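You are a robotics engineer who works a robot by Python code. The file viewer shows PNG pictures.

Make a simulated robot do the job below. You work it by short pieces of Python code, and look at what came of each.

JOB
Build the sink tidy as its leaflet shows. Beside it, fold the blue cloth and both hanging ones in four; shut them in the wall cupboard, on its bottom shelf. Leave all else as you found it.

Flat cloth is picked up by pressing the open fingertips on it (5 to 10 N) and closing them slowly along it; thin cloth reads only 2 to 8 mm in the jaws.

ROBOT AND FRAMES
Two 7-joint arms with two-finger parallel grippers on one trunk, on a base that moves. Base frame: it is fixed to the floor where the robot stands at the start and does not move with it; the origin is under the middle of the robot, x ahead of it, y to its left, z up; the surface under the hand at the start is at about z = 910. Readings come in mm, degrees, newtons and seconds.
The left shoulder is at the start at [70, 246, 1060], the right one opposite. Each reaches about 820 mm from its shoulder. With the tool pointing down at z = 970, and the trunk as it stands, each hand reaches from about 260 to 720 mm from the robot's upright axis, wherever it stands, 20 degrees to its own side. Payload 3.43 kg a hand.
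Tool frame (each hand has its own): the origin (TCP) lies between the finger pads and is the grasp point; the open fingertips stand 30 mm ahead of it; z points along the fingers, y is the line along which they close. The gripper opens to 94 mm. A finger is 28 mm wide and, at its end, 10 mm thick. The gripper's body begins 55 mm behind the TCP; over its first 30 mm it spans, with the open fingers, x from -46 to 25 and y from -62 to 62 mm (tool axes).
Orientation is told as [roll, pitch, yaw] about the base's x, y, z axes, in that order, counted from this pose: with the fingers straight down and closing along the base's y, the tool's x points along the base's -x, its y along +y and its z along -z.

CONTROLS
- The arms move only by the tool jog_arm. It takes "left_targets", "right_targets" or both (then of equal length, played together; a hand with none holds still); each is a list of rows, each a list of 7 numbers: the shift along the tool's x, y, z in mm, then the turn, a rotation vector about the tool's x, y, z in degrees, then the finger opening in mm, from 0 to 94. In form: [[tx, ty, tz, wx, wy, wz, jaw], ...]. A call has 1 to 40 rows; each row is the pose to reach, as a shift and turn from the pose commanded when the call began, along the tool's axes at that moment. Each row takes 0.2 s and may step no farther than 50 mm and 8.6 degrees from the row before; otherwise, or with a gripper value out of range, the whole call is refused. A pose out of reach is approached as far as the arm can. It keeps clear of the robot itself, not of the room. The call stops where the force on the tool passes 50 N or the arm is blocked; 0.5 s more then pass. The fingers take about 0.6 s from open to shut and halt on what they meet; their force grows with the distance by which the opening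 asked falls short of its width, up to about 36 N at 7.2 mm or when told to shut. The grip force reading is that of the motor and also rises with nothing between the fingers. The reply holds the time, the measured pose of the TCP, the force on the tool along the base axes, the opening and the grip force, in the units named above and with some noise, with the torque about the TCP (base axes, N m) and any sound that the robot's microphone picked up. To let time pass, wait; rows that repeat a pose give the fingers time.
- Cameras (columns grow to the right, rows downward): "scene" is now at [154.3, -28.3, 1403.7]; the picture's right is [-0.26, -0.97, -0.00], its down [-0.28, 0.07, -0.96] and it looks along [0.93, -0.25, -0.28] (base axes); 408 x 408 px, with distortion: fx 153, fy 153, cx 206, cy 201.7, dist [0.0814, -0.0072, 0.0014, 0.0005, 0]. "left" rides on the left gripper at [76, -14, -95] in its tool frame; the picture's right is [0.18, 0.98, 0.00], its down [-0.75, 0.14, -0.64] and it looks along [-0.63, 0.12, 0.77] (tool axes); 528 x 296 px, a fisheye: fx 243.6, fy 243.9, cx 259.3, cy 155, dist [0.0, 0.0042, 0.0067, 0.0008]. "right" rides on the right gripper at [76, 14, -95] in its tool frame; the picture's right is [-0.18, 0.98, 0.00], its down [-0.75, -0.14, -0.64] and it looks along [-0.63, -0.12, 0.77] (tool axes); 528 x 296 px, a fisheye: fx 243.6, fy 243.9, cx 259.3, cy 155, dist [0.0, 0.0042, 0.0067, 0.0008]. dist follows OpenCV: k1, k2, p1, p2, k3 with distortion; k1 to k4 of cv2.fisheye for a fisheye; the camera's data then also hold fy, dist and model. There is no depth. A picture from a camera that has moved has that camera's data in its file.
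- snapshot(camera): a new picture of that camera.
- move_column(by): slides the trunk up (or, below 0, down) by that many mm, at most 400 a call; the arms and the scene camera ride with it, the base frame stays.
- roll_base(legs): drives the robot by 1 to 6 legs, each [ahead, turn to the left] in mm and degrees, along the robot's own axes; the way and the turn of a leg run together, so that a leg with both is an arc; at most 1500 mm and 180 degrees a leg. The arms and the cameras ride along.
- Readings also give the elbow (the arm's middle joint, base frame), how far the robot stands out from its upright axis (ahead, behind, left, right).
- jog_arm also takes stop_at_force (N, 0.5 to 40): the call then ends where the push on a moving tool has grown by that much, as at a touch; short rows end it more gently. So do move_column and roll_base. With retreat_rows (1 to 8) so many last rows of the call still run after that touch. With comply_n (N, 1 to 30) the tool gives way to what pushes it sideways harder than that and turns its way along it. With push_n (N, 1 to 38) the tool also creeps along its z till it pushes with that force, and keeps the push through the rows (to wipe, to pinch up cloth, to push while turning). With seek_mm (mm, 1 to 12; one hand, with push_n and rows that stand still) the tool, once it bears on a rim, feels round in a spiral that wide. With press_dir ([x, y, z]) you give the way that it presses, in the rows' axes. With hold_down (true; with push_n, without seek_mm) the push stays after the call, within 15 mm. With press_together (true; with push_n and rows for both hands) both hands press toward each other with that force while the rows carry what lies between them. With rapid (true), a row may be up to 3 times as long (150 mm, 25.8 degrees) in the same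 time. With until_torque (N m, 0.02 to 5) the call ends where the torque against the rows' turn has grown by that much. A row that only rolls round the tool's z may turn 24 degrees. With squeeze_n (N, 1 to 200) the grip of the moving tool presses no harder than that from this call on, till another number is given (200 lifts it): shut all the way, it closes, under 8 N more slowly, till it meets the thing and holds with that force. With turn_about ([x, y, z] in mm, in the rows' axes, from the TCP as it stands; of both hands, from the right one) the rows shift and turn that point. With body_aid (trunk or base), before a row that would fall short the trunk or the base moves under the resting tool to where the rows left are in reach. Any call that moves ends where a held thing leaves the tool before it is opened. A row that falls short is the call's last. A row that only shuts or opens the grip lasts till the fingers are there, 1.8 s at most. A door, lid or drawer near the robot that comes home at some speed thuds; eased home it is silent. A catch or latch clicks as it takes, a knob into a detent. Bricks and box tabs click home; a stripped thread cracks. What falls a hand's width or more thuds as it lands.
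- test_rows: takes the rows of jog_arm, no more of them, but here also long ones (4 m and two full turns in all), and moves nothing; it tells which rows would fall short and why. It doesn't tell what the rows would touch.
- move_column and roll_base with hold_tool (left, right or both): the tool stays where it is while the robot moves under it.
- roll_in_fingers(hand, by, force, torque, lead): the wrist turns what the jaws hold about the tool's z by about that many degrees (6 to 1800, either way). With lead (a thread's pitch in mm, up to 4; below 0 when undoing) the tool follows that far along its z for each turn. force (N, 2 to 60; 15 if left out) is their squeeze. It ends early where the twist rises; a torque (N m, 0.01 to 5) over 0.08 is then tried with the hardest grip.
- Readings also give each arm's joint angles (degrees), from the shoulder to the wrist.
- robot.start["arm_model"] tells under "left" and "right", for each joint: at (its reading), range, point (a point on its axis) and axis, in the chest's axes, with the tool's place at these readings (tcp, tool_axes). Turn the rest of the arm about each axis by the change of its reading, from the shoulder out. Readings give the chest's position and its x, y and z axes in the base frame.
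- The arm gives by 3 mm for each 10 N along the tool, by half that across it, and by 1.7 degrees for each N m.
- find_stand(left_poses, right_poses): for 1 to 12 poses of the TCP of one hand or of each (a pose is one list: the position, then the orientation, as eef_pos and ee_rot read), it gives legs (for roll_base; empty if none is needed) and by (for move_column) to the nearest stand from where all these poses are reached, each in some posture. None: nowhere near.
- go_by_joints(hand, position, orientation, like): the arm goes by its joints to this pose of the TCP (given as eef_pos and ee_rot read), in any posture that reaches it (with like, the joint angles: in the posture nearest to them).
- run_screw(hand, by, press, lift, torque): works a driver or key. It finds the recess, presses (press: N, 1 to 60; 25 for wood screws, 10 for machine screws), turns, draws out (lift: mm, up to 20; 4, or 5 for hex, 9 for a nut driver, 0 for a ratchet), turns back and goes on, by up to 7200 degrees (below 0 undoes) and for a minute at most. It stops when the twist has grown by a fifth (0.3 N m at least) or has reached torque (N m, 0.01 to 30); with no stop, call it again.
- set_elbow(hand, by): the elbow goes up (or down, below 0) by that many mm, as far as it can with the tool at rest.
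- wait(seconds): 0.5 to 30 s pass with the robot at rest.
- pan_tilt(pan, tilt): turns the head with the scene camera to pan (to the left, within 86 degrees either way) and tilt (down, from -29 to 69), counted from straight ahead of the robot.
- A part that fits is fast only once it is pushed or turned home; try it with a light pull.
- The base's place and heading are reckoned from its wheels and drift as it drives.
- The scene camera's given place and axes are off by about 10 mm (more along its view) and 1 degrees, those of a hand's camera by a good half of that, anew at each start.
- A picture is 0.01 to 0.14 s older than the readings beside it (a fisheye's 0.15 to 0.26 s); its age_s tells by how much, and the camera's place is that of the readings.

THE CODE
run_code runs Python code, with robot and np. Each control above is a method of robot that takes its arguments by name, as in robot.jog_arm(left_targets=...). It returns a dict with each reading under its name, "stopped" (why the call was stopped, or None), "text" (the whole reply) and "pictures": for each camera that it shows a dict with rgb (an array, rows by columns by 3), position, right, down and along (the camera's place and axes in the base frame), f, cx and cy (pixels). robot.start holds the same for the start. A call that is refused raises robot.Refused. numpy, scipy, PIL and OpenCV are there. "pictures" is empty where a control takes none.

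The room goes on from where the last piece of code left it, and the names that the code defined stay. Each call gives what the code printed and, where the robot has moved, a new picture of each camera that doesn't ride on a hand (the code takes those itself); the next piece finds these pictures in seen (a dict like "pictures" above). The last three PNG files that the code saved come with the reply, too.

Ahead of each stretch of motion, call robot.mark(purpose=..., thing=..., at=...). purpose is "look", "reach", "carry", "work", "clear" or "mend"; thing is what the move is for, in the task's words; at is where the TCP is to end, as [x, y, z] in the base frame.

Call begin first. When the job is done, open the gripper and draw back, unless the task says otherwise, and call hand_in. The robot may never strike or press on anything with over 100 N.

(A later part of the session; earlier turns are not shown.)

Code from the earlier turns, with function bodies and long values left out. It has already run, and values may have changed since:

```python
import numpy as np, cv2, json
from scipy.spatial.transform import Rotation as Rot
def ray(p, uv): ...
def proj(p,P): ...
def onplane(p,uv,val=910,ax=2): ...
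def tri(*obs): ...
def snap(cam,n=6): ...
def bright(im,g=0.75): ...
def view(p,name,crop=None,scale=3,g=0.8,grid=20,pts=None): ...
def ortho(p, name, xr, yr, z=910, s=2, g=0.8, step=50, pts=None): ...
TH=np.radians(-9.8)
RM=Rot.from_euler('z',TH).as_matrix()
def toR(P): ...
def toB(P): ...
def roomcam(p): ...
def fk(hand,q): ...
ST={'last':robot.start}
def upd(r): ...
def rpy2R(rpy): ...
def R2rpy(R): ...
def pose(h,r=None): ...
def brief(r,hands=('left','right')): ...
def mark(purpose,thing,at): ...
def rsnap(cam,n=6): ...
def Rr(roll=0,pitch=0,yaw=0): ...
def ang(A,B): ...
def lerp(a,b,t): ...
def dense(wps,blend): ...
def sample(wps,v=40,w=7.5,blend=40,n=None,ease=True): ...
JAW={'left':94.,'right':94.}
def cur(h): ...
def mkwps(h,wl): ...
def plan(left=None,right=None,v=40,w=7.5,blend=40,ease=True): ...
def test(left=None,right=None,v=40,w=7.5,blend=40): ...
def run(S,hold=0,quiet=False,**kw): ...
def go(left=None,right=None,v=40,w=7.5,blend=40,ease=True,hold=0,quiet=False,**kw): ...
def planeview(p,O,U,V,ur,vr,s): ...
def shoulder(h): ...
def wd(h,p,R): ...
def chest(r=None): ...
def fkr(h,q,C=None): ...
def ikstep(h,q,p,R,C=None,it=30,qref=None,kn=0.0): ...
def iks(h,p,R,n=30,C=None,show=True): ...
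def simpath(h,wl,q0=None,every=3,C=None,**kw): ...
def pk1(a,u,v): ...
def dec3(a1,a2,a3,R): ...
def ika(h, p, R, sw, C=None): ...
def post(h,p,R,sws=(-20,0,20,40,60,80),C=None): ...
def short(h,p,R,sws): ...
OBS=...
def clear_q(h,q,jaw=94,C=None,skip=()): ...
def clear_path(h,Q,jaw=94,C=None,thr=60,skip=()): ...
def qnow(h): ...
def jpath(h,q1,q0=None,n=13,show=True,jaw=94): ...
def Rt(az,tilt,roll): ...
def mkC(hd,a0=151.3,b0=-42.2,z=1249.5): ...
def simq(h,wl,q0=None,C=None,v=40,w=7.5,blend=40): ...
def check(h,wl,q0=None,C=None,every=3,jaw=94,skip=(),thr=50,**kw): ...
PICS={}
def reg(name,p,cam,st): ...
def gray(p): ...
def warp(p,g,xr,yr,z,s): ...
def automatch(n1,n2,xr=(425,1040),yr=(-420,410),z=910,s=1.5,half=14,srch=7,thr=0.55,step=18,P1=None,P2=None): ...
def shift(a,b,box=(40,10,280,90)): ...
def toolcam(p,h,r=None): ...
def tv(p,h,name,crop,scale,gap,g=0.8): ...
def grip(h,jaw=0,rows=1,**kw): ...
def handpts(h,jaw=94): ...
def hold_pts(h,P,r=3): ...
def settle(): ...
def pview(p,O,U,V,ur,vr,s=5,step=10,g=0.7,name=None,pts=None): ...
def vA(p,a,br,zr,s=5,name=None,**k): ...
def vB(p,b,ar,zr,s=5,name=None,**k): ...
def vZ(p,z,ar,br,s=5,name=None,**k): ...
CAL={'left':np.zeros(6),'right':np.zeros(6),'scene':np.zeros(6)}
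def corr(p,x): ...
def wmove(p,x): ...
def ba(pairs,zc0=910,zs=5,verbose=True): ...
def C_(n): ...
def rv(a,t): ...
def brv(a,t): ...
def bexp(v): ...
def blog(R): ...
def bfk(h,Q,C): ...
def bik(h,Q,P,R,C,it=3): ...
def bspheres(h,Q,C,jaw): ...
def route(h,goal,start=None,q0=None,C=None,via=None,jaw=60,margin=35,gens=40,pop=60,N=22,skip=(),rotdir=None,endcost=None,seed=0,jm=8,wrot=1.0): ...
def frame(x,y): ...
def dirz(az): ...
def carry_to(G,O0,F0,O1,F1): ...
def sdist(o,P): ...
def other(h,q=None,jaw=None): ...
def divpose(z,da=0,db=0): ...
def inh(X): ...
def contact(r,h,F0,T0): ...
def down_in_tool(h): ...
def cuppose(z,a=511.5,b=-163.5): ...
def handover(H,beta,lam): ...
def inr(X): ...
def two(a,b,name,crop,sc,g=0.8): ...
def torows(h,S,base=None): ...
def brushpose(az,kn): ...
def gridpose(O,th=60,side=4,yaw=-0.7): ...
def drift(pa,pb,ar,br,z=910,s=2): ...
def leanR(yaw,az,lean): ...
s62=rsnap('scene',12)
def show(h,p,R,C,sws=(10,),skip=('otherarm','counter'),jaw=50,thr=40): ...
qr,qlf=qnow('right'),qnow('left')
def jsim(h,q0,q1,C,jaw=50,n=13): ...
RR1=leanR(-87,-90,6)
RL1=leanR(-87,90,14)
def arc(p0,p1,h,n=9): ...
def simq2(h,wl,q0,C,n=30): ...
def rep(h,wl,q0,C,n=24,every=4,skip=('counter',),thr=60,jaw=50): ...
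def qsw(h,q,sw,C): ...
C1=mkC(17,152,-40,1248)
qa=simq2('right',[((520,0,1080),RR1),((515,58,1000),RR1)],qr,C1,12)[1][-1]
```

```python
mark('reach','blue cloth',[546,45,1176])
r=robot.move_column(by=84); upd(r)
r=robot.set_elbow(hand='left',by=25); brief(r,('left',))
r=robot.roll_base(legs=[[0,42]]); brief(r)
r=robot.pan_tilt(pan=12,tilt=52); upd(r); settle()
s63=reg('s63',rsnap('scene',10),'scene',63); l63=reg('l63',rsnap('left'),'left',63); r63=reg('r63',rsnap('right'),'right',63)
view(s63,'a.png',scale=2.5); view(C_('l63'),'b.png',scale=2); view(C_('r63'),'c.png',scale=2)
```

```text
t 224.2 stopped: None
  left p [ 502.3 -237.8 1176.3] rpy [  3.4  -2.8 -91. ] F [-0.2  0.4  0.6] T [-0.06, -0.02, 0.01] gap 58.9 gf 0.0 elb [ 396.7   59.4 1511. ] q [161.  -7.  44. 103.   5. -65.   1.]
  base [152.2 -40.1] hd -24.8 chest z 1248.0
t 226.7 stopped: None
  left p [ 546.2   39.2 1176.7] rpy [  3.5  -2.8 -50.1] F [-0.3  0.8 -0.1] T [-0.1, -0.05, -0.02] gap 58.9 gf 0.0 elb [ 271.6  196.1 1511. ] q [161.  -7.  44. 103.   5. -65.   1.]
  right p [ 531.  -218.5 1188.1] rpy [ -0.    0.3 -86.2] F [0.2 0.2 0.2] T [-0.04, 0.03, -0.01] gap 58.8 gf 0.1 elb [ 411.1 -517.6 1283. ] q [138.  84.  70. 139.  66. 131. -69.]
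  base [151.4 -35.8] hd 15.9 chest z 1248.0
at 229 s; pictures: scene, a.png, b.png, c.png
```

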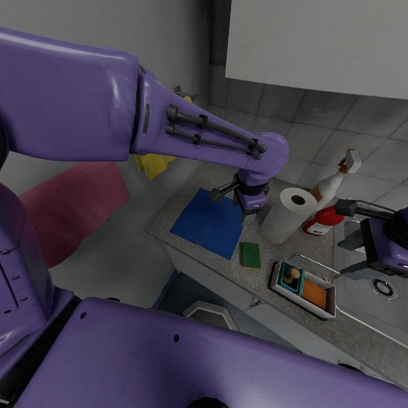

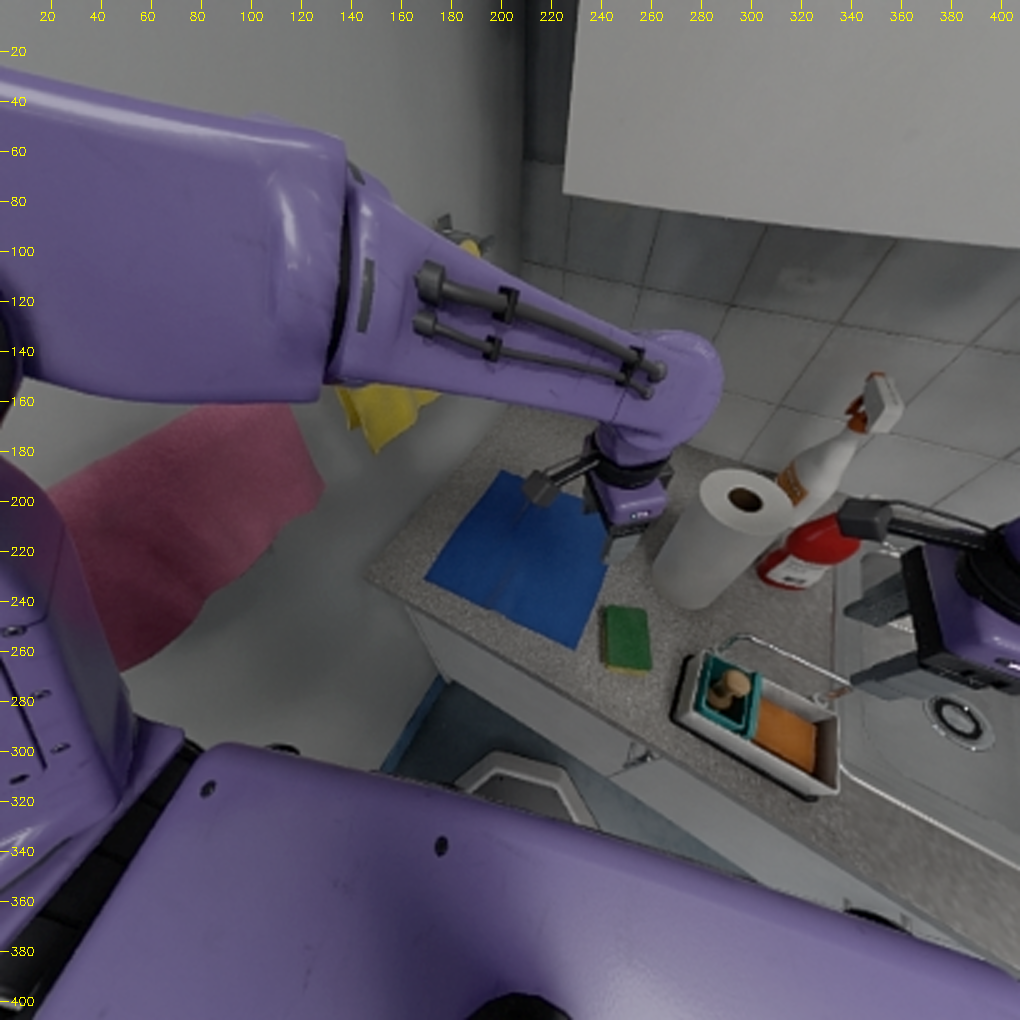

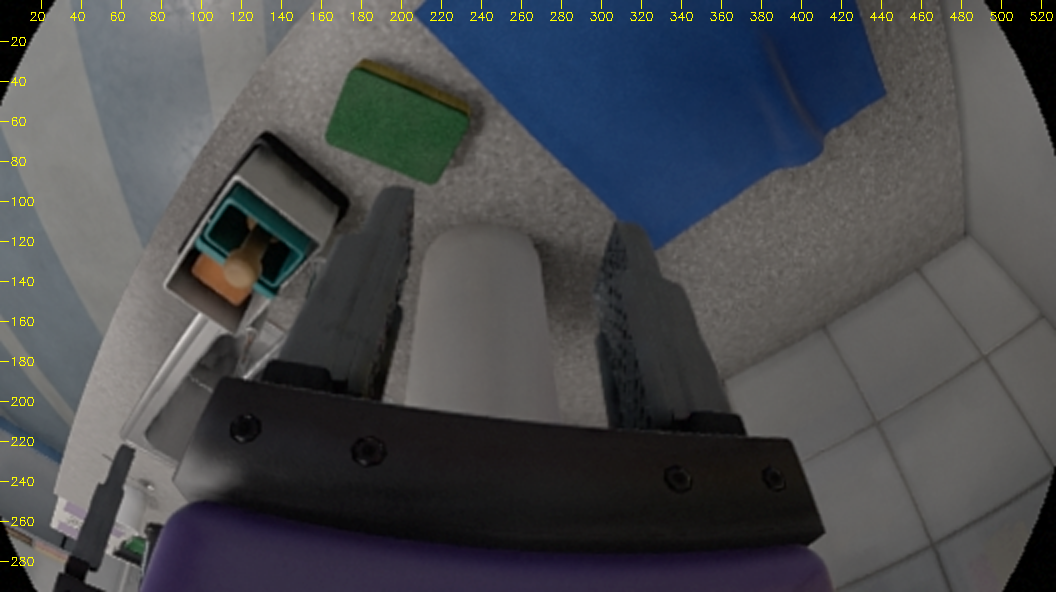

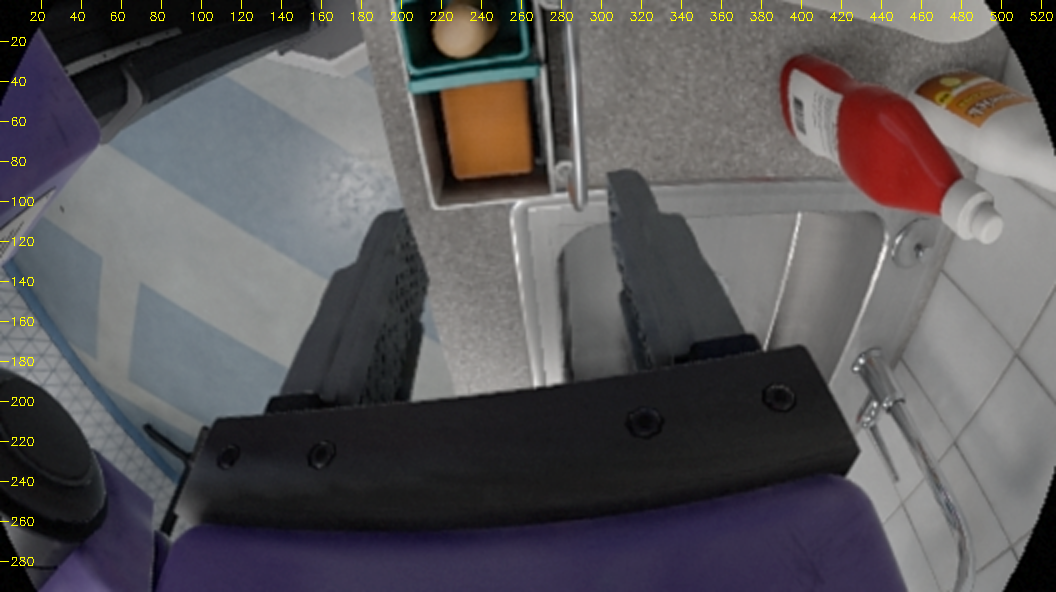

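```python
p=C_('l63')
vZ(p,912,(420,820),(-140,420),s=1.8,name='a.png',g=0.55,step=20)
print('FL',onplane(p,[(442,46)],912),'wall',onplane(p,[(474,20),(480,90),(482,117)],910), 'back',onplane(p,[(380,180),(440,140)],910))
print(drift(C_('l42'),p,(790,900),(120,230)),drift(C_('l47'),p,(780,880),(-40,60)))
view(s63,'b.png',crop=(140,170,350,330),scale=5,grid=10,g=0.6)
```

```text
FL [[767.7 311.5 912. ]] wall [[ 758.1  406.2  910. ]
 [ 940.8  398.8  910. ]
 [1041.6  403.3  910. ]] back [[1040.    65.9  910. ]
 [1022.1  257.1  910. ]]
(-3.5, 13.0, 0.75) (6.0, -14.5, 0.12)
at 229 s; pictures: a.png, b.png
```

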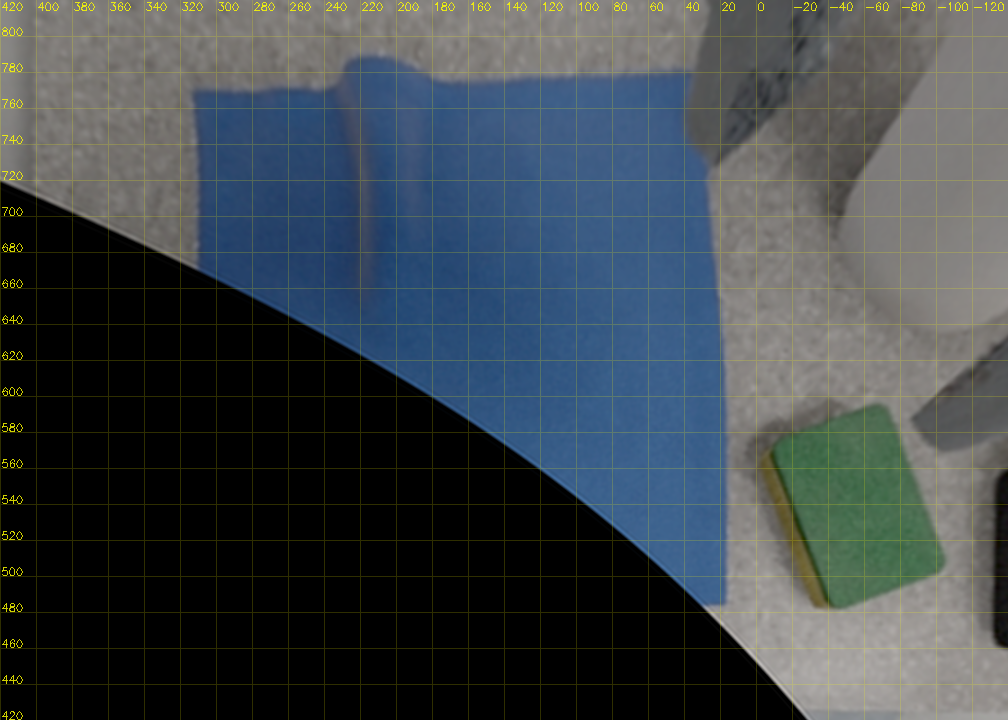

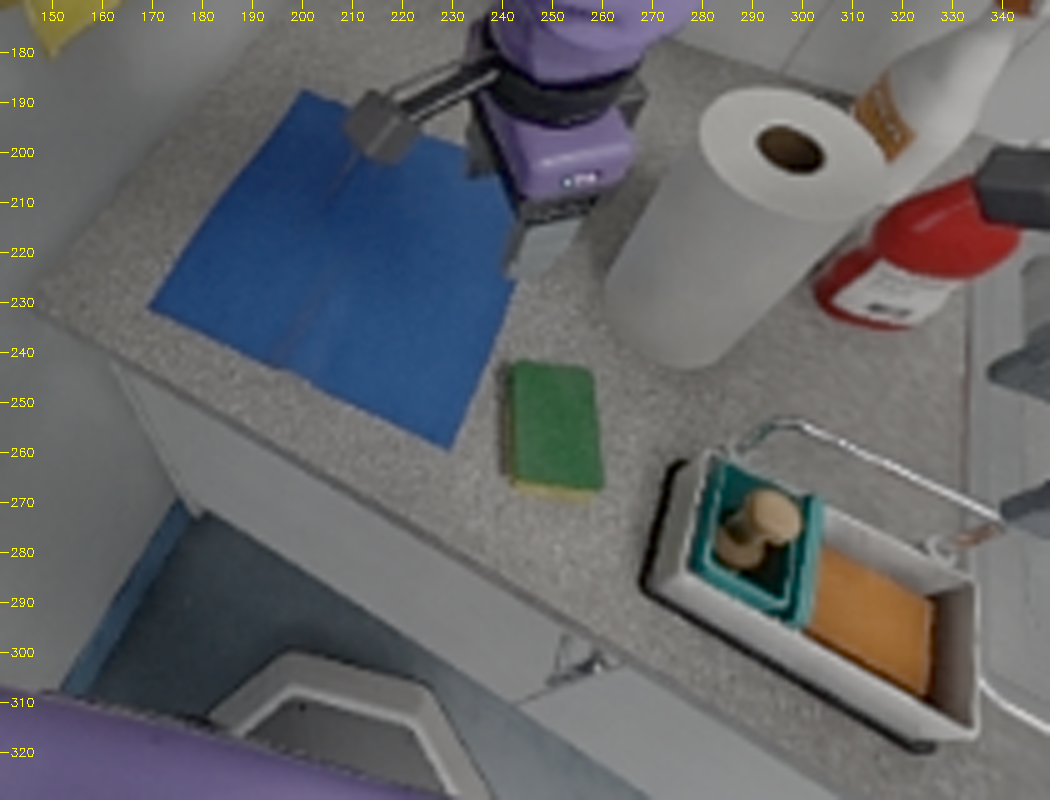

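```python
T0=np.zeros(3)
def toR(P): return (np.asarray(P,float)-T0)@RM
def toB(P): return np.asarray(P,float)@RM.T+T0
def roomcam(p):
    q=dict(p); q['position']=toR(p['position'])
    for k in ('right','down','along'): q[k]=np.asarray(p[k],float)@RM
    return q
def brief(r,hands=('left','right')):
    upd(r); print('t',r['clock'],'stopped:',r['stopped'])
    for h in hands:
        p,R=pose(h,r)
        print(' ',h,'p',p,'rpy',R2rpy(R),'F',np.array(r[h+'_ft_force'])@RM,'T',np.round(np.array(r[h+'_wrist_torque'])@RM,2).tolist(),'gap',r[h+'_finger_gap'],'gf',r[h+'_finger_force'],'elb',np.round(toR(r[h+'_elbow'])),'q',np.round(r[h+'_joint angles']))
    known=('clock','left_','right_','trunk travel','robot x','stands out','chest','head pan','left joints allow','right joints allow')
    for l in r['text'].split('\n'):
        if not l.startswith(known): print('  >>',l)
    x,y,hd=r['robot x, y, heading']; print('  base',toR([x,y,0])[:2],'hd',round(hd-np.degrees(TH),1),'chest z',r['chest position'][2])
def fitframe(now,old):
    now,old=np.array(now,float),np.array(old,float); a,b=now-now.mean(0),old-old.mean(0)
    d=np.arctan2((a[:,0]*b[:,1]-a[:,1]*b[:,0]).sum(),(a*b).sum()); R=rv(np.array([0,0,1.]),d); t=np.r_[old.mean(0)-R[:2,:2]@now.mean(0),0]
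    print('drift',round(np.degrees(d),2),t,'res',np.round(now@R[:2,:2].T+t[:2]-old,1).tolist()); return d,t
def setframe(d,t,names=()):
    global TH,RM,T0
    R=rv(np.array([0,0,1.]),d); RM=RM@R.T; TH=TH-d; T0=T0-RM@t
    for n in names:
        p=PICS[n][0]; p['position']=R@p['position']+t
        for k in ('right','down','along'): p[k]=R@p[k]
now=[];old=[]
for ref,c in (('l42',(845,175)),('l42',(860,290)),('l42',(820,350)),('l46',(830,120)),('l44',(620,0)),('l44',(455,-70)),('l45',(600,-110)),('l42',(700,375))):
    d=drift(C_(ref),C_('l63'),(c[0]-42,c[0]+42),(c[1]-42,c[1]+42)); print(ref,c,d)
    if d[2]>0.55: now.append(c); old.append((c[0]+d[0],c[1]+d[1]))
for ref,c in (('r46',(700,-200)),('r46',(640,-180)),('r47',(705,-270))):
    d=drift(C_(ref),C_('r63'),(c[0]-38,c[0]+38),(c[1]-38,c[1]+38)); print(ref,c,d)
    if d[2]>0.55: now.append(c); old.append((c[0]+d[0],c[1]+d[1]))
d_,t_=fitframe(now,old)
```

```text
l42 (845, 175) (-3.5, 13.0, 0.77)
l42 (860, 290) (-6.0, 12.5, 0.77)
l42 (820, 350) (-6.5, 11.5, 0.78)
l46 (830, 120) (-1.5, 12.0, 0.63)
l44 (620, 0) (-2.0, 5.5, 0.9)
l44 (455, -70) (-0.5, 3.0, 0.22)
l45 (600, -110) (-15.5, 7.0, 0.2)
l42 (700, 375) (-17.5, -20.0, 0.42)
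r46 (700, -200) (3.5, 10.5, 0.46)
r46 (640, -180) (-18.0, 15.0, 0.27)
r47 (705, -270) (5.0, 11.0, 0.2)
drift 1.16 [ 0.1 -5.2  0. ] res [[-0.2, -1.1], [-0.0, -0.3], [-0.7, -0.1], [-1.0, -0.4], [1.9, 1.9]]
at 229 s; pictures: none, as the robot has not moved
```

```python
setframe(d_,t_,['l63','r63','s63']); brief(ST['last'])
from scipy.optimize import least_squares
s63=PICS['s63'][0]
obs=[(s63,(481,21,912),(229.3,259.7)),(s63,(465,310,912),(169.2,230.7)),(s63,(763,322,912),(200.3,187.3)),(s63,(466,-289.5,974.5),(334.8,316.5)),(s63,(553,-289.5,974.5),(335.0,286.5)),(s63,(691,-98,1142),(297.5,199.2)),(s63,(511,-162,1016),(294.3,272.5)),(s63,(427,413,910),(147.5,230.5))]
o62=[((466,-291.5,974.5),(338.3,323.7)),((553,-291.5,974.5),(331.8,286.8)),((467,-135,974.5),(268.7,291.7)),((554,-135,974.5),(271,263))]
obs+=[(s62,X,uv) for X,uv in o62]
def res(x): return np.r_[np.concatenate([proj(corr(p,x),X)[0]-uv for p,X,uv in obs]),x[:3]/12*0.7,x[3:]/1.2*0.7]
f=least_squares(res,np.zeros(6),loss='soft_l1'); print(f.x, np.round(res(f.x)[:-6],1))
CAL['scene']=f.x
vZ(C_('s63'),912,(420,820),(-140,420),s=1.8,name='a.png',g=0.55,step=20)
```

```text
t 228.6 stopped: None
  left p [ 545.4   45.4 1176.7] rpy [  3.5  -2.8 -49. ] F [-0.4  1.2 -0.2] T [-0.17, -0.07, -0.03] gap 58.9 gf 0.0 elb [ 268.  196. 1511.] q [161.  -7.  44. 103.   5. -65.   1.]
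  right p [ 535.3 -212.5 1188.2] rpy [  0.    0.3 -85. ] F [0.2 0.2 0.2] T [-0.04, 0.03, 0.0] gap 58.8 gf 0.1 elb [ 422. -514. 1283.] q [138.  84.  70. 139.  66. 131. -69.]
  base [152.1 -37.9] hd 17.1 chest z 1248.0
[  7.3  -6.8 -13.3  -0.7  -0.3   1. ] [ 1.   0.9  0.3  1.3  0.1  0.6 -0.3  0.6 -0.1 -0.7  1.   0.  -1.4 -0.3 -1.4 -1.3  0.   0.4  0.3 -0.3 -0.3 -0.3  0.5 -0.5]
at 229 s; pictures: a.png
```

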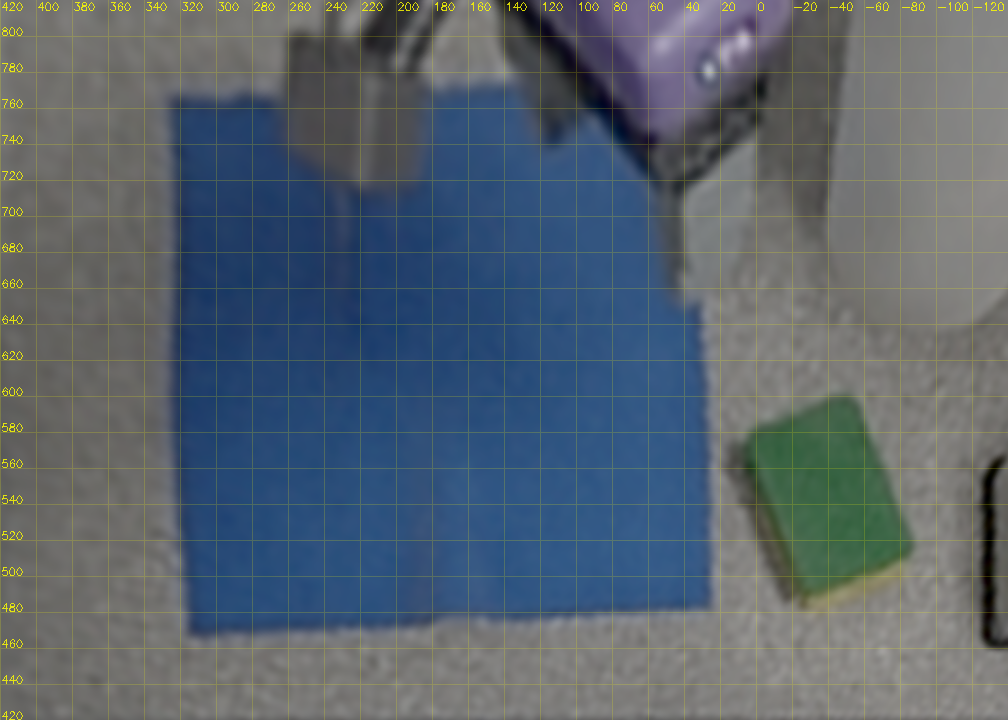

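```python
OBS['tidy']=('box',[461,-297,900],[553,-129,993]); OBS['trail']=('box',[557,-278,900],[568,-146,1042]); OBS['roll']=('cyl',[691,-97],56,1142); OBS['brush']=('cyl',[511,-162],15,1030)
OBS.pop('otherarm',None)
RR1=leanR(-87,-90,2); RL1=leanR(-87,93,13)
pR=np.array([515.5,51,943.]); pL=np.array([502.5,279,945.])
WR=[((520,5,1075),RR1,50),(pR+[0,0,22],RR1,50)]; WL=[((510,240,1065),leanR(-78,93,10),50),(pL+[0,0,22],RL1,50)]
S=plan(left=WL,right=WR,blend=50)
def pair(S,jl=50,jr=50,C=None,q0=None,thr=50,skip=('counter',),every=0):
    C=C or chest(); Q={}
    for h in S:
        q=np.array(qnow(h) if q0 is None else q0[h],float)[None]; Q[h]=[]; emax=0
        for p,R,j in S[h]:
            q,e=bik(h,q,p[None],R[None],C); q,e=bik(h,q,p[None],R[None],C); Q[h].append(q[0]); emax=max(emax,e[0])
        if every:
            for i in range(every-1,len(Q[h]),every): print('   ',i,np.round(S[h][i][0]),np.round(Q[h][i]).astype(int).tolist(),'elb',np.round(fkr(h,Q[h][i],C)[2][3]))
        print(h,len(Q[h]),'rows, end q',np.round(Q[h][-1]).astype(int).tolist(),'elb',np.round(fkr(h,Q[h][-1],C)[2][3]),'err %.3f'%emax); clear_path(h,Q[h],jl if h=='left' else jr,C,thr=thr,skip=skip+('otherarm',))
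    if len(S)==2:
        m=[]
        for a,b in zip(Q['left'],Q['right']):
            X,r1,_,_=bspheres('left',a[None],C,jl); Y,r2,_,_=bspheres('right',b[None],C,jr)
            m.append((np.linalg.norm(X[0][:,None]-Y[0][None],axis=2)-r1[:,None]-r2[None]).min())
        print('  arms apart',round(min(m)),'at',int(np.argmin(m)))
    return {h:Q[h][-1] for h in Q}
pair(S); t=test(left=WL,right=WR,blend=50)
if 'short' not in t['text']:
    mark('reach','blue cloth',pL)
    r=run(S)
```

```text
left 11 rows, end q [138, 2, 16, 118, -43, -37, -37] elb [ 348.  279. 1446.] err 0.000
  clear: {'yellow': (12, 'cam', 7), 'pink': (9, 'cam', 7), 'rail': (32, 'fore', 10)}
right 11 rows, end q [98, 21, 67, 113, 66, 84, -10] elb [ 582. -248. 1277.] err 0.000
  clear: {'gsponge': (28, 'finger', 9)}
  arms apart 47 at 10
11 rows: every row is in reach
t 231.4 stopped: None
  left p [501.7 278.8 967. ] rpy [  0.   12.8 -86.7] F [-0.2  0.8  0. ] T [-0.1, -0.01, 0.0] gap 50.0 gf 0.0 elb [ 346.  299. 1442.] q [137.   6.  18. 118. -48. -40. -32.]
  right p [515.1  50.9 964.8] rpy [ -0.1  -2.  -87. ] F [-0.5 -0.3 -0.3] T [0.03, -0.05, 0.01] gap 49.8 gf 0.0 elb [ 582. -249. 1273.] q [ 97.  22.  68. 113.  65.  85. -10.]
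  base [152.1 -37.9] hd 17.1 chest z 1248.1
at 231 s; pictures: scene
```

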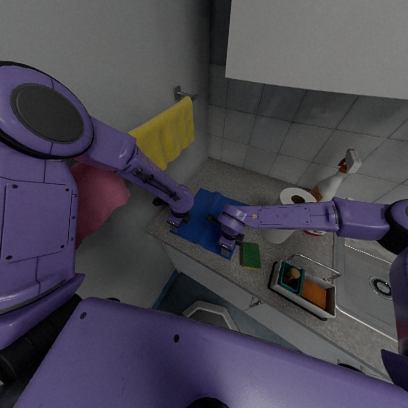

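```python
r=robot.set_elbow(hand='right',by=160); upd(r)
r=robot.set_elbow(hand='left',by=14); brief(r); settle()
l64=reg('l64',rsnap('left'),'left',64); r64=reg('r64',rsnap('right'),'right',64)
view(C_('l64'),'a.png',scale=2,g=0.6); view(C_('r64'),'b.png',scale=2,g=0.6)
for sw in (0,5,10): print(sw,fkr('left',qsw('left',qnow('left'),sw,chest()))[2][3])
```

```text
t 234.3 stopped: None
  left p [502.1 279.2 966.5] rpy [  0.   12.7 -86.7] F [-0.7  0.4  0.3] T [-0.06, -0.08, -0.03] gap 50.0 gf 0.1 elb [ 351.  248. 1451.] q [140.  -4.  13. 118. -32. -32. -46.]
  right p [515.4  51.1 964.8] rpy [ -0.1  -2.1 -87.1] F [-0.3  0.3 -0.1] T [-0.04, -0.04, 0.01] gap 49.8 gf 0.2 elb [ 489. -137. 1427.] q [134.  -7.  37. 113. 126.  40. -15.]
  base [152.1 -37.9] hd 17.1 chest z 1248.2
0 [ 352.6  227.8 1451.5]
5 [ 351.   249.5 1450.6]
10 [ 348.9  271.  1447.8]
at 235 s; pictures: scene, a.png, b.png
```

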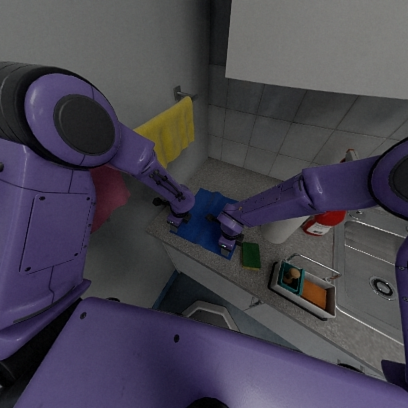

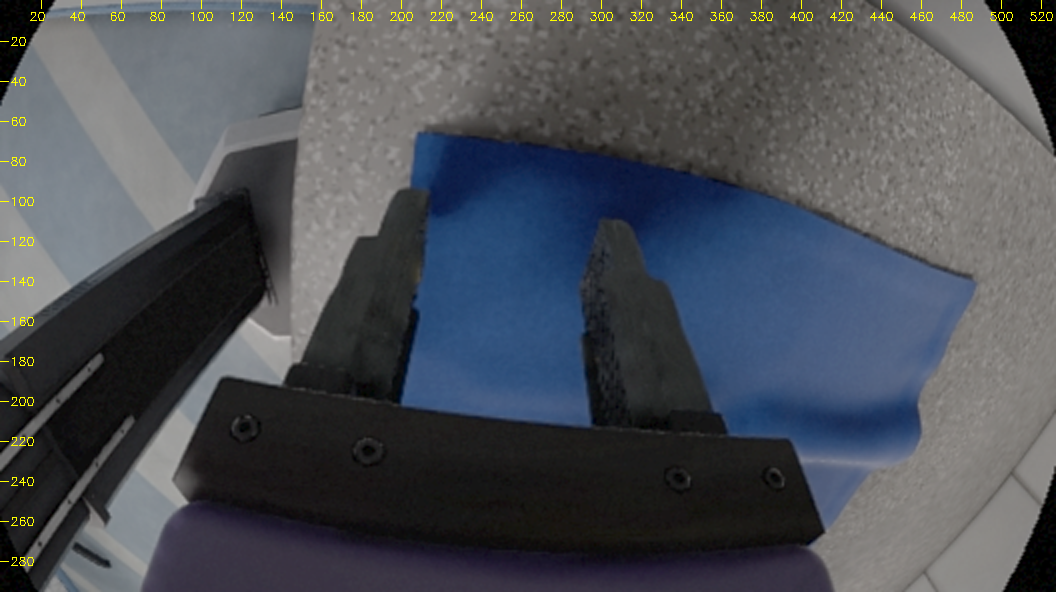

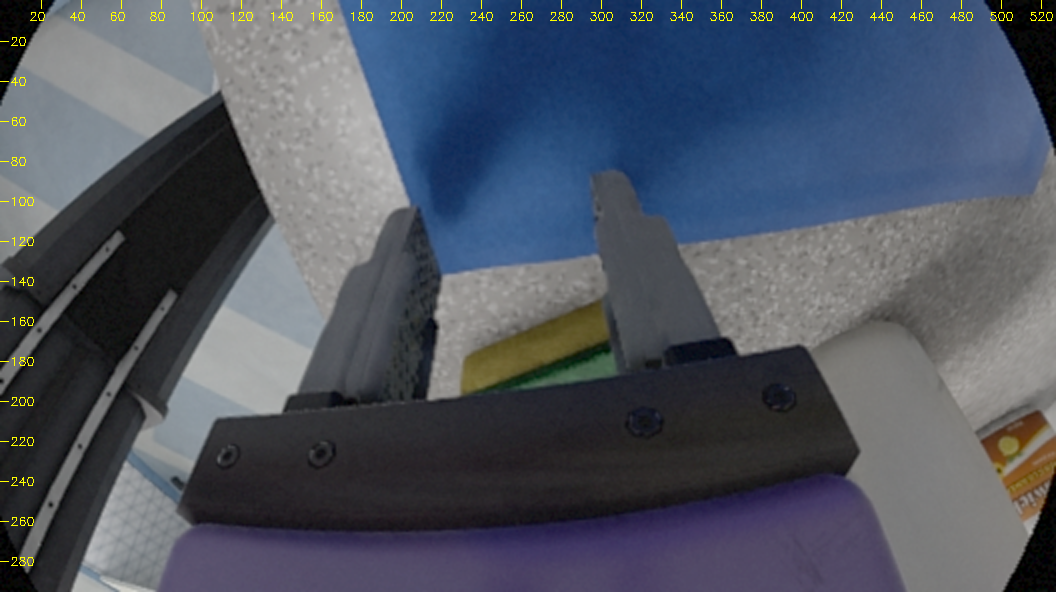

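```python
print(onplane(C_('l64'),[(208,65),(206,180),(487,141)],912)); print(onplane(C_('r64'),[(172,10),(200,92),(225,136),(400,113),(516,96)],912))
def tips(h,jaw=None,pr=None):
    P,R=pr or pose(h); j=(JAW[h] if jaw is None else jaw)/2
    return np.array([P+R@[x,s*(j+t),30] for s in (-1,1) for t in (0,10) for x in (-14,14)])
print(np.round(tips('left',pr=(pL,RL1)))); print(np.round(tips('right',pr=(pR,RR1))))
```

```text
[[464.3 309.6 912. ]
 [476.7 219.  912. ]
 [760.2 322.2 912. ]]
[[473.9 115.7 912. ]
 [477.4  57.9 912. ]
 [486.3  18.6 912. ]
 [624.5  24.  912. ]
 [773.7  37.8 912. ]]
[[478. 271. 913.]
 [476. 298. 919.]
 [468. 270. 913.]
 [466. 298. 919.]
 [528. 273. 913.]
 [526. 301. 919.]
 [538. 274. 913.]
 [536. 301. 919.]]
[[491.  35. 914.]
 [490.  63. 913.]
 [481.  34. 914.]
 [480.  62. 913.]
 [541.  37. 913.]
 [540.  65. 912.]
 [551.  38. 913.]
 [550.  66. 912.]]
at 235 s; pictures: none, as the robot has not moved
```

```python
def pinch(P,jaw0=50,n=7,rows=9,pre=2):
    S={h:[(p,R,jaw0)]*pre+[(p,R,jaw0*(1-(i+1)/rows)) for i in range(rows)]+[(p,R,0)] for h,(p,R) in P.items()}
    return run(S,push_n=n)
r=go(left=[(pL+[1,0,1],RL1,50)],right=[(pR+[1,0,1],RR1,50)],v=12,quiet=True)
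mark('work','blue cloth',pL)
r=pinch({h:cur(h) for h in ('left','right')}); settle()
l65=reg('l65',rsnap('left'),'left',65); r65=reg('r65',rsnap('right'),'right',65)
view(C_('l65'),'a.png',scale=2,g=0.6); view(C_('r65'),'b.png',scale=2,g=0.6)
```

```text
t 245.5 stopped: None
  left p [503.1 279.3 945. ] rpy [  0.2  13.1 -87.2] F [-0.6 -0.3  8.6] T [-0.19, 0.03, -0.01] gap 6.4 gf 5.6 elb [ 366.  241. 1435.] q [136.  -7.  11. 117. -34. -28. -46.]
  right p [516.1  51.1 943.3] rpy [  0.1  -1.7 -86.8] F [0.5 0.7 6.7] T [-0.04, 0.02, 0.0] gap 4.3 gf 36.2 elb [ 494. -126. 1413.] q [130.  -9.  35. 112. 124.  36. -12.]
  base [152.1 -37.9] hd 17.1 chest z 1248.2
at 246 s; pictures: scene, a.png, b.png
```

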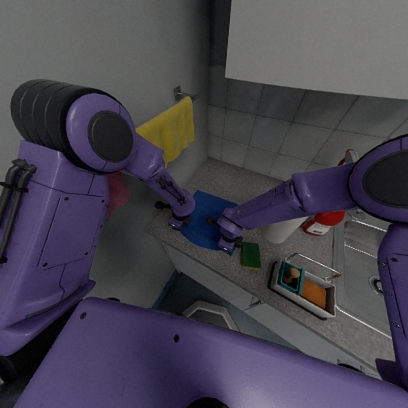

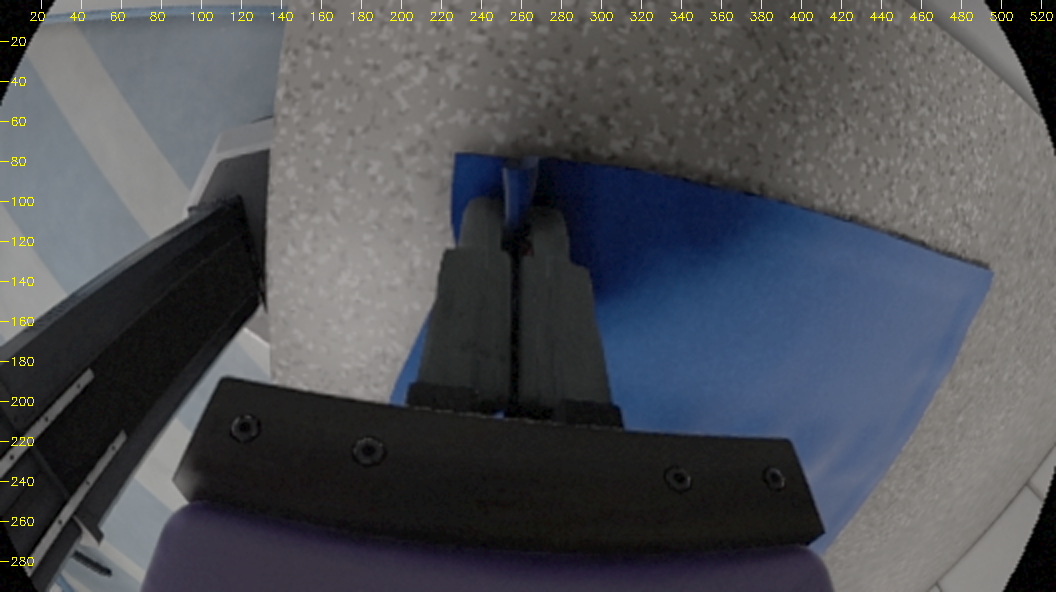

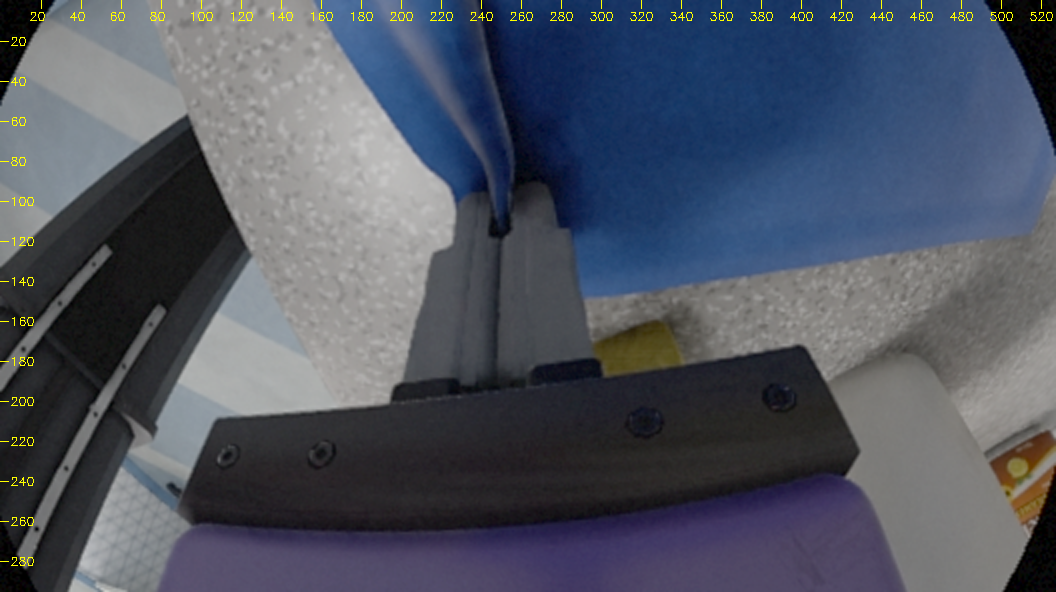

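```python
r=robot.wait(seconds=0.5); brief(r)
l65=reg('l65',rsnap('left'),'left',65); r65=reg('r65',rsnap('right'),'right',65)
print(onplane(C_('l65'),[(227,75),(495,134)],912),onplane(C_('r65'),[(514,116)],912))
view(C_('l65'),'a.png',crop=(200,50,330,150),scale=7,g=0.5,grid=10); view(C_('r65'),'b.png',crop=(180,30,310,150),scale=7,g=0.5,grid=10)
vZ(C_('r65'),912,(440,800),(0,340),s=2.4,name='c.png',g=0.55,step=20)
```

```text
t 246.5 stopped: None
  left p [503.1 279.4 945. ] rpy [  0.2  13.  -87.2] F [-0.4 -0.4  7.7] T [-0.2, 0.04, -0.01] gap 6.4 gf 5.2 elb [ 366.  242. 1435.] q [136.  -7.  11. 116. -34. -28. -46.]
  right p [516.1  51.1 943.3] rpy [  0.1  -1.7 -86.8] F [0.3 0.9 6.7] T [-0.04, 0.0, 0.01] gap 4.3 gf 36.2 elb [ 494. -126. 1413.] q [130.  -9.  35. 112. 124.  36. -12.]
  base [152.1 -37.9] hd 17.1 chest z 1248.2
[[480.8 309.7 912. ]
 [736.4 332.  912. ]] [[751.   30.3 912. ]]
at 246 s; pictures: scene, a.png, b.png, c.png
```

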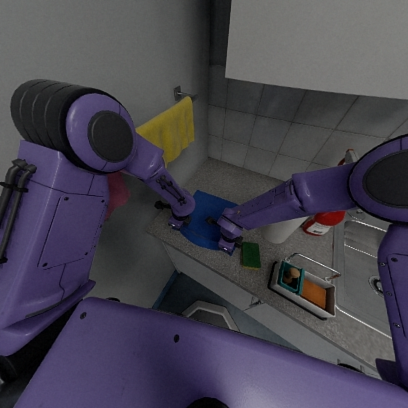

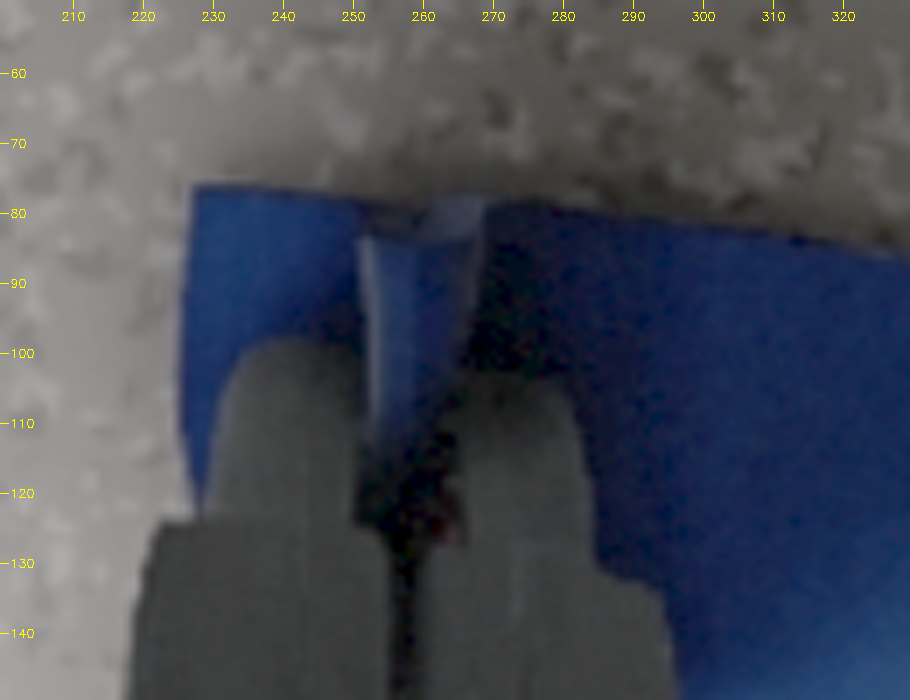

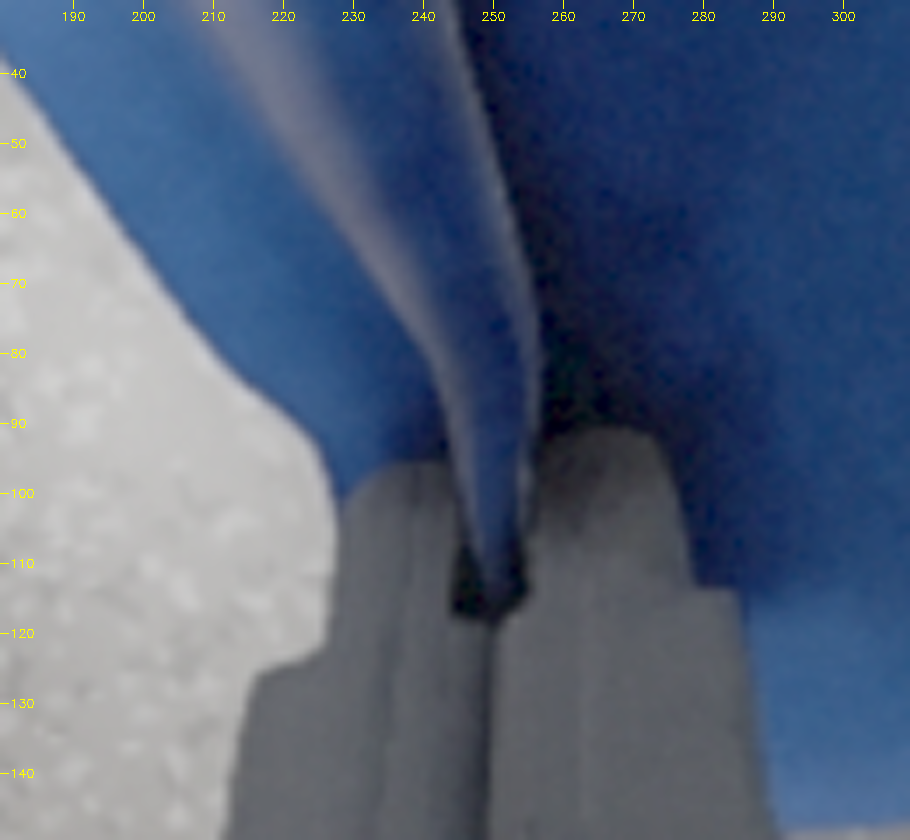

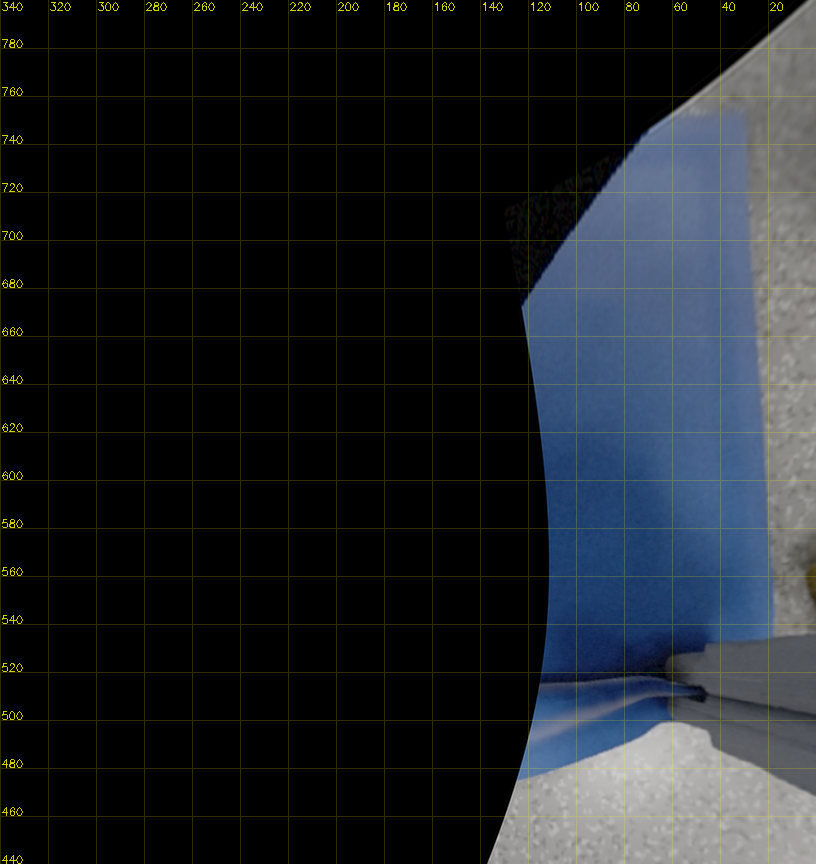

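```python
r=grip('left',0,rows=1,squeeze_n=200)
```

```text
t 246.7 stopped: None
  left p [503.1 279.4 945. ] rpy [  0.2  13.  -87.2] F [-0.6 -0.5  8.1] T [-0.2, 0.02, -0.02] gap 6.4 gf 5.6 elb [ 366.  242. 1435.] q [136.  -7.  11. 116. -34. -28. -46.]
  base [152.1 -37.9] hd 17.1 chest z 1248.2
at 247 s; pictures: scene
```

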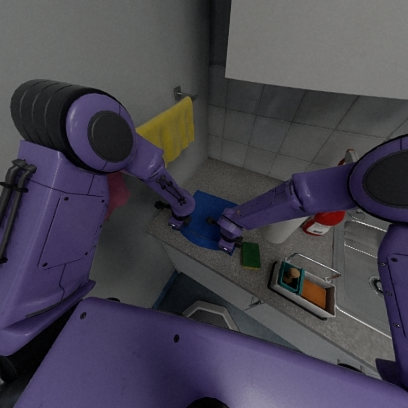

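```python
p_,R_=cur('left')
mark('mend','blue cloth',p_)
r=run({'left':[(p_,R_,12),(p_,R_,0),(p_,R_,0)]})
```

```text
t 253.8 stopped: None
  left p [503.5 279.1 945.6] rpy [  0.3  13.1 -87.1] F [-0.8  0.6  3.2] T [-0.15, -0.03, -0.04] gap 4.3 gf 36.0 elb [ 366.  241. 1436.] q [136.  -7.  11. 117. -34. -28. -46.]
  base [152.1 -37.9] hd 17.1 chest z 1248.2
at 254 s; pictures: scene
```

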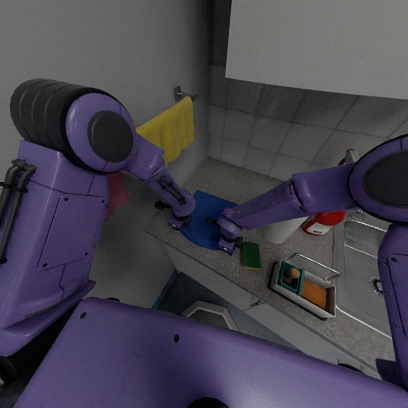

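```python
pR0,RRa=cur('right'); pL0,RLa=cur('left')
eR=np.array([698,63,951.]); eL=np.array([685,294,954.]); RRb=leanR(-87,200,6); RLb=leanR(-87,105,21)
def slerp(R0,R1,t): return Rot.from_rotvec(t*Rot.from_matrix(R1@R0.T).as_rotvec()).as_matrix()@R0
def arcw(p0,R0,p1,R1,h,j=0,n=13):
    P=arc(p0,p1,h,n); return [(p,slerp(R0,R1,(i+1)/len(P)),j) for i,p in enumerate(P)]
WR=arcw(pR0,RRa,eR,RRb,72); WL=arcw(pL0,RLa,eL,RLb,72)
S=plan(left=WL,right=WR,v=22,blend=8); pair(S,5,5); print(eL+30*RLb[:,2],eR+30*RRb[:,2])
t=test(left=WL,right=WR,v=22,blend=8)
```

```text
left 14 rows, end q [110, -9, 14, 60, -16, -71, -50] elb [ 425.  245. 1319.] err 0.000
  clear: {'yellow': (5, 'cam', 6), 'pink': (25, 'upper', 10), 'rail': (43, 'upper', 10)}
right 14 rows, end q [111, 0, 33, 70, 126, 67, -56] elb [ 553. -156. 1327.] err 0.000
  clear: {'roll': (22, 'fore', 13), 'gsponge': (33, 'finger', 0)}
  arms apart 30 at 13
[682.2 304.4 926. ] [695.1  61.9 921.2]
14 rows: every row is in reach
at 254 s; pictures: scene
```

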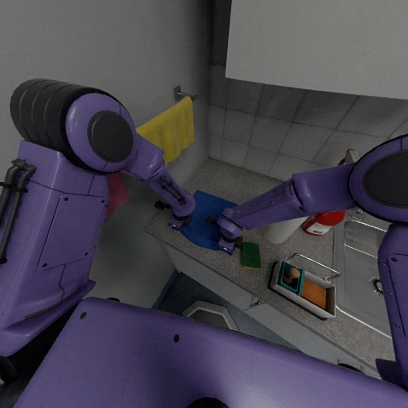

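```python
mark('work','blue cloth',eL)
r=run(S); settle()
def allpics(k,g=0.6,crop=(130,150,290,290)):
    for c,n in (('left','l'),('right','r'),('scene','s')): reg(n+str(k),rsnap(c,8),c,k)
    view(C_('l%d'%k),'a.png',scale=2,g=g); view(C_('r%d'%k),'b.png',scale=2,g=g); view(C_('s%d'%k),'c.png',crop=crop,scale=6,g=g)
allpics(66)
```

```text
t 257.1 stopped: None
  left p [685.2 294.8 951.3] rpy [ -4.4  20.6 -87.9] F [ 0.2 -0.7  4.8] T [-0.15, -0.02, -0.02] gap 4.3 gf 36.3 elb [ 425.  244. 1318.] q [110. -10.  14.  60. -16. -70. -50.]
  right p [698.6  62.8 949.5] rpy [ -5.8  -2.  -86.7] F [-0.1  0.8  3.9] T [-0.03, 0.05, 0.02] gap 4.3 gf 36.1 elb [ 555. -154. 1326.] q [110.  -0.  33.  69. 126.  67. -56.]
  base [152.1 -37.9] hd 17.1 chest z 1248.3
   left off by [ 0.2  0.8 -2.7]
at 258 s; pictures: scene, a.png, b.png, c.png
```

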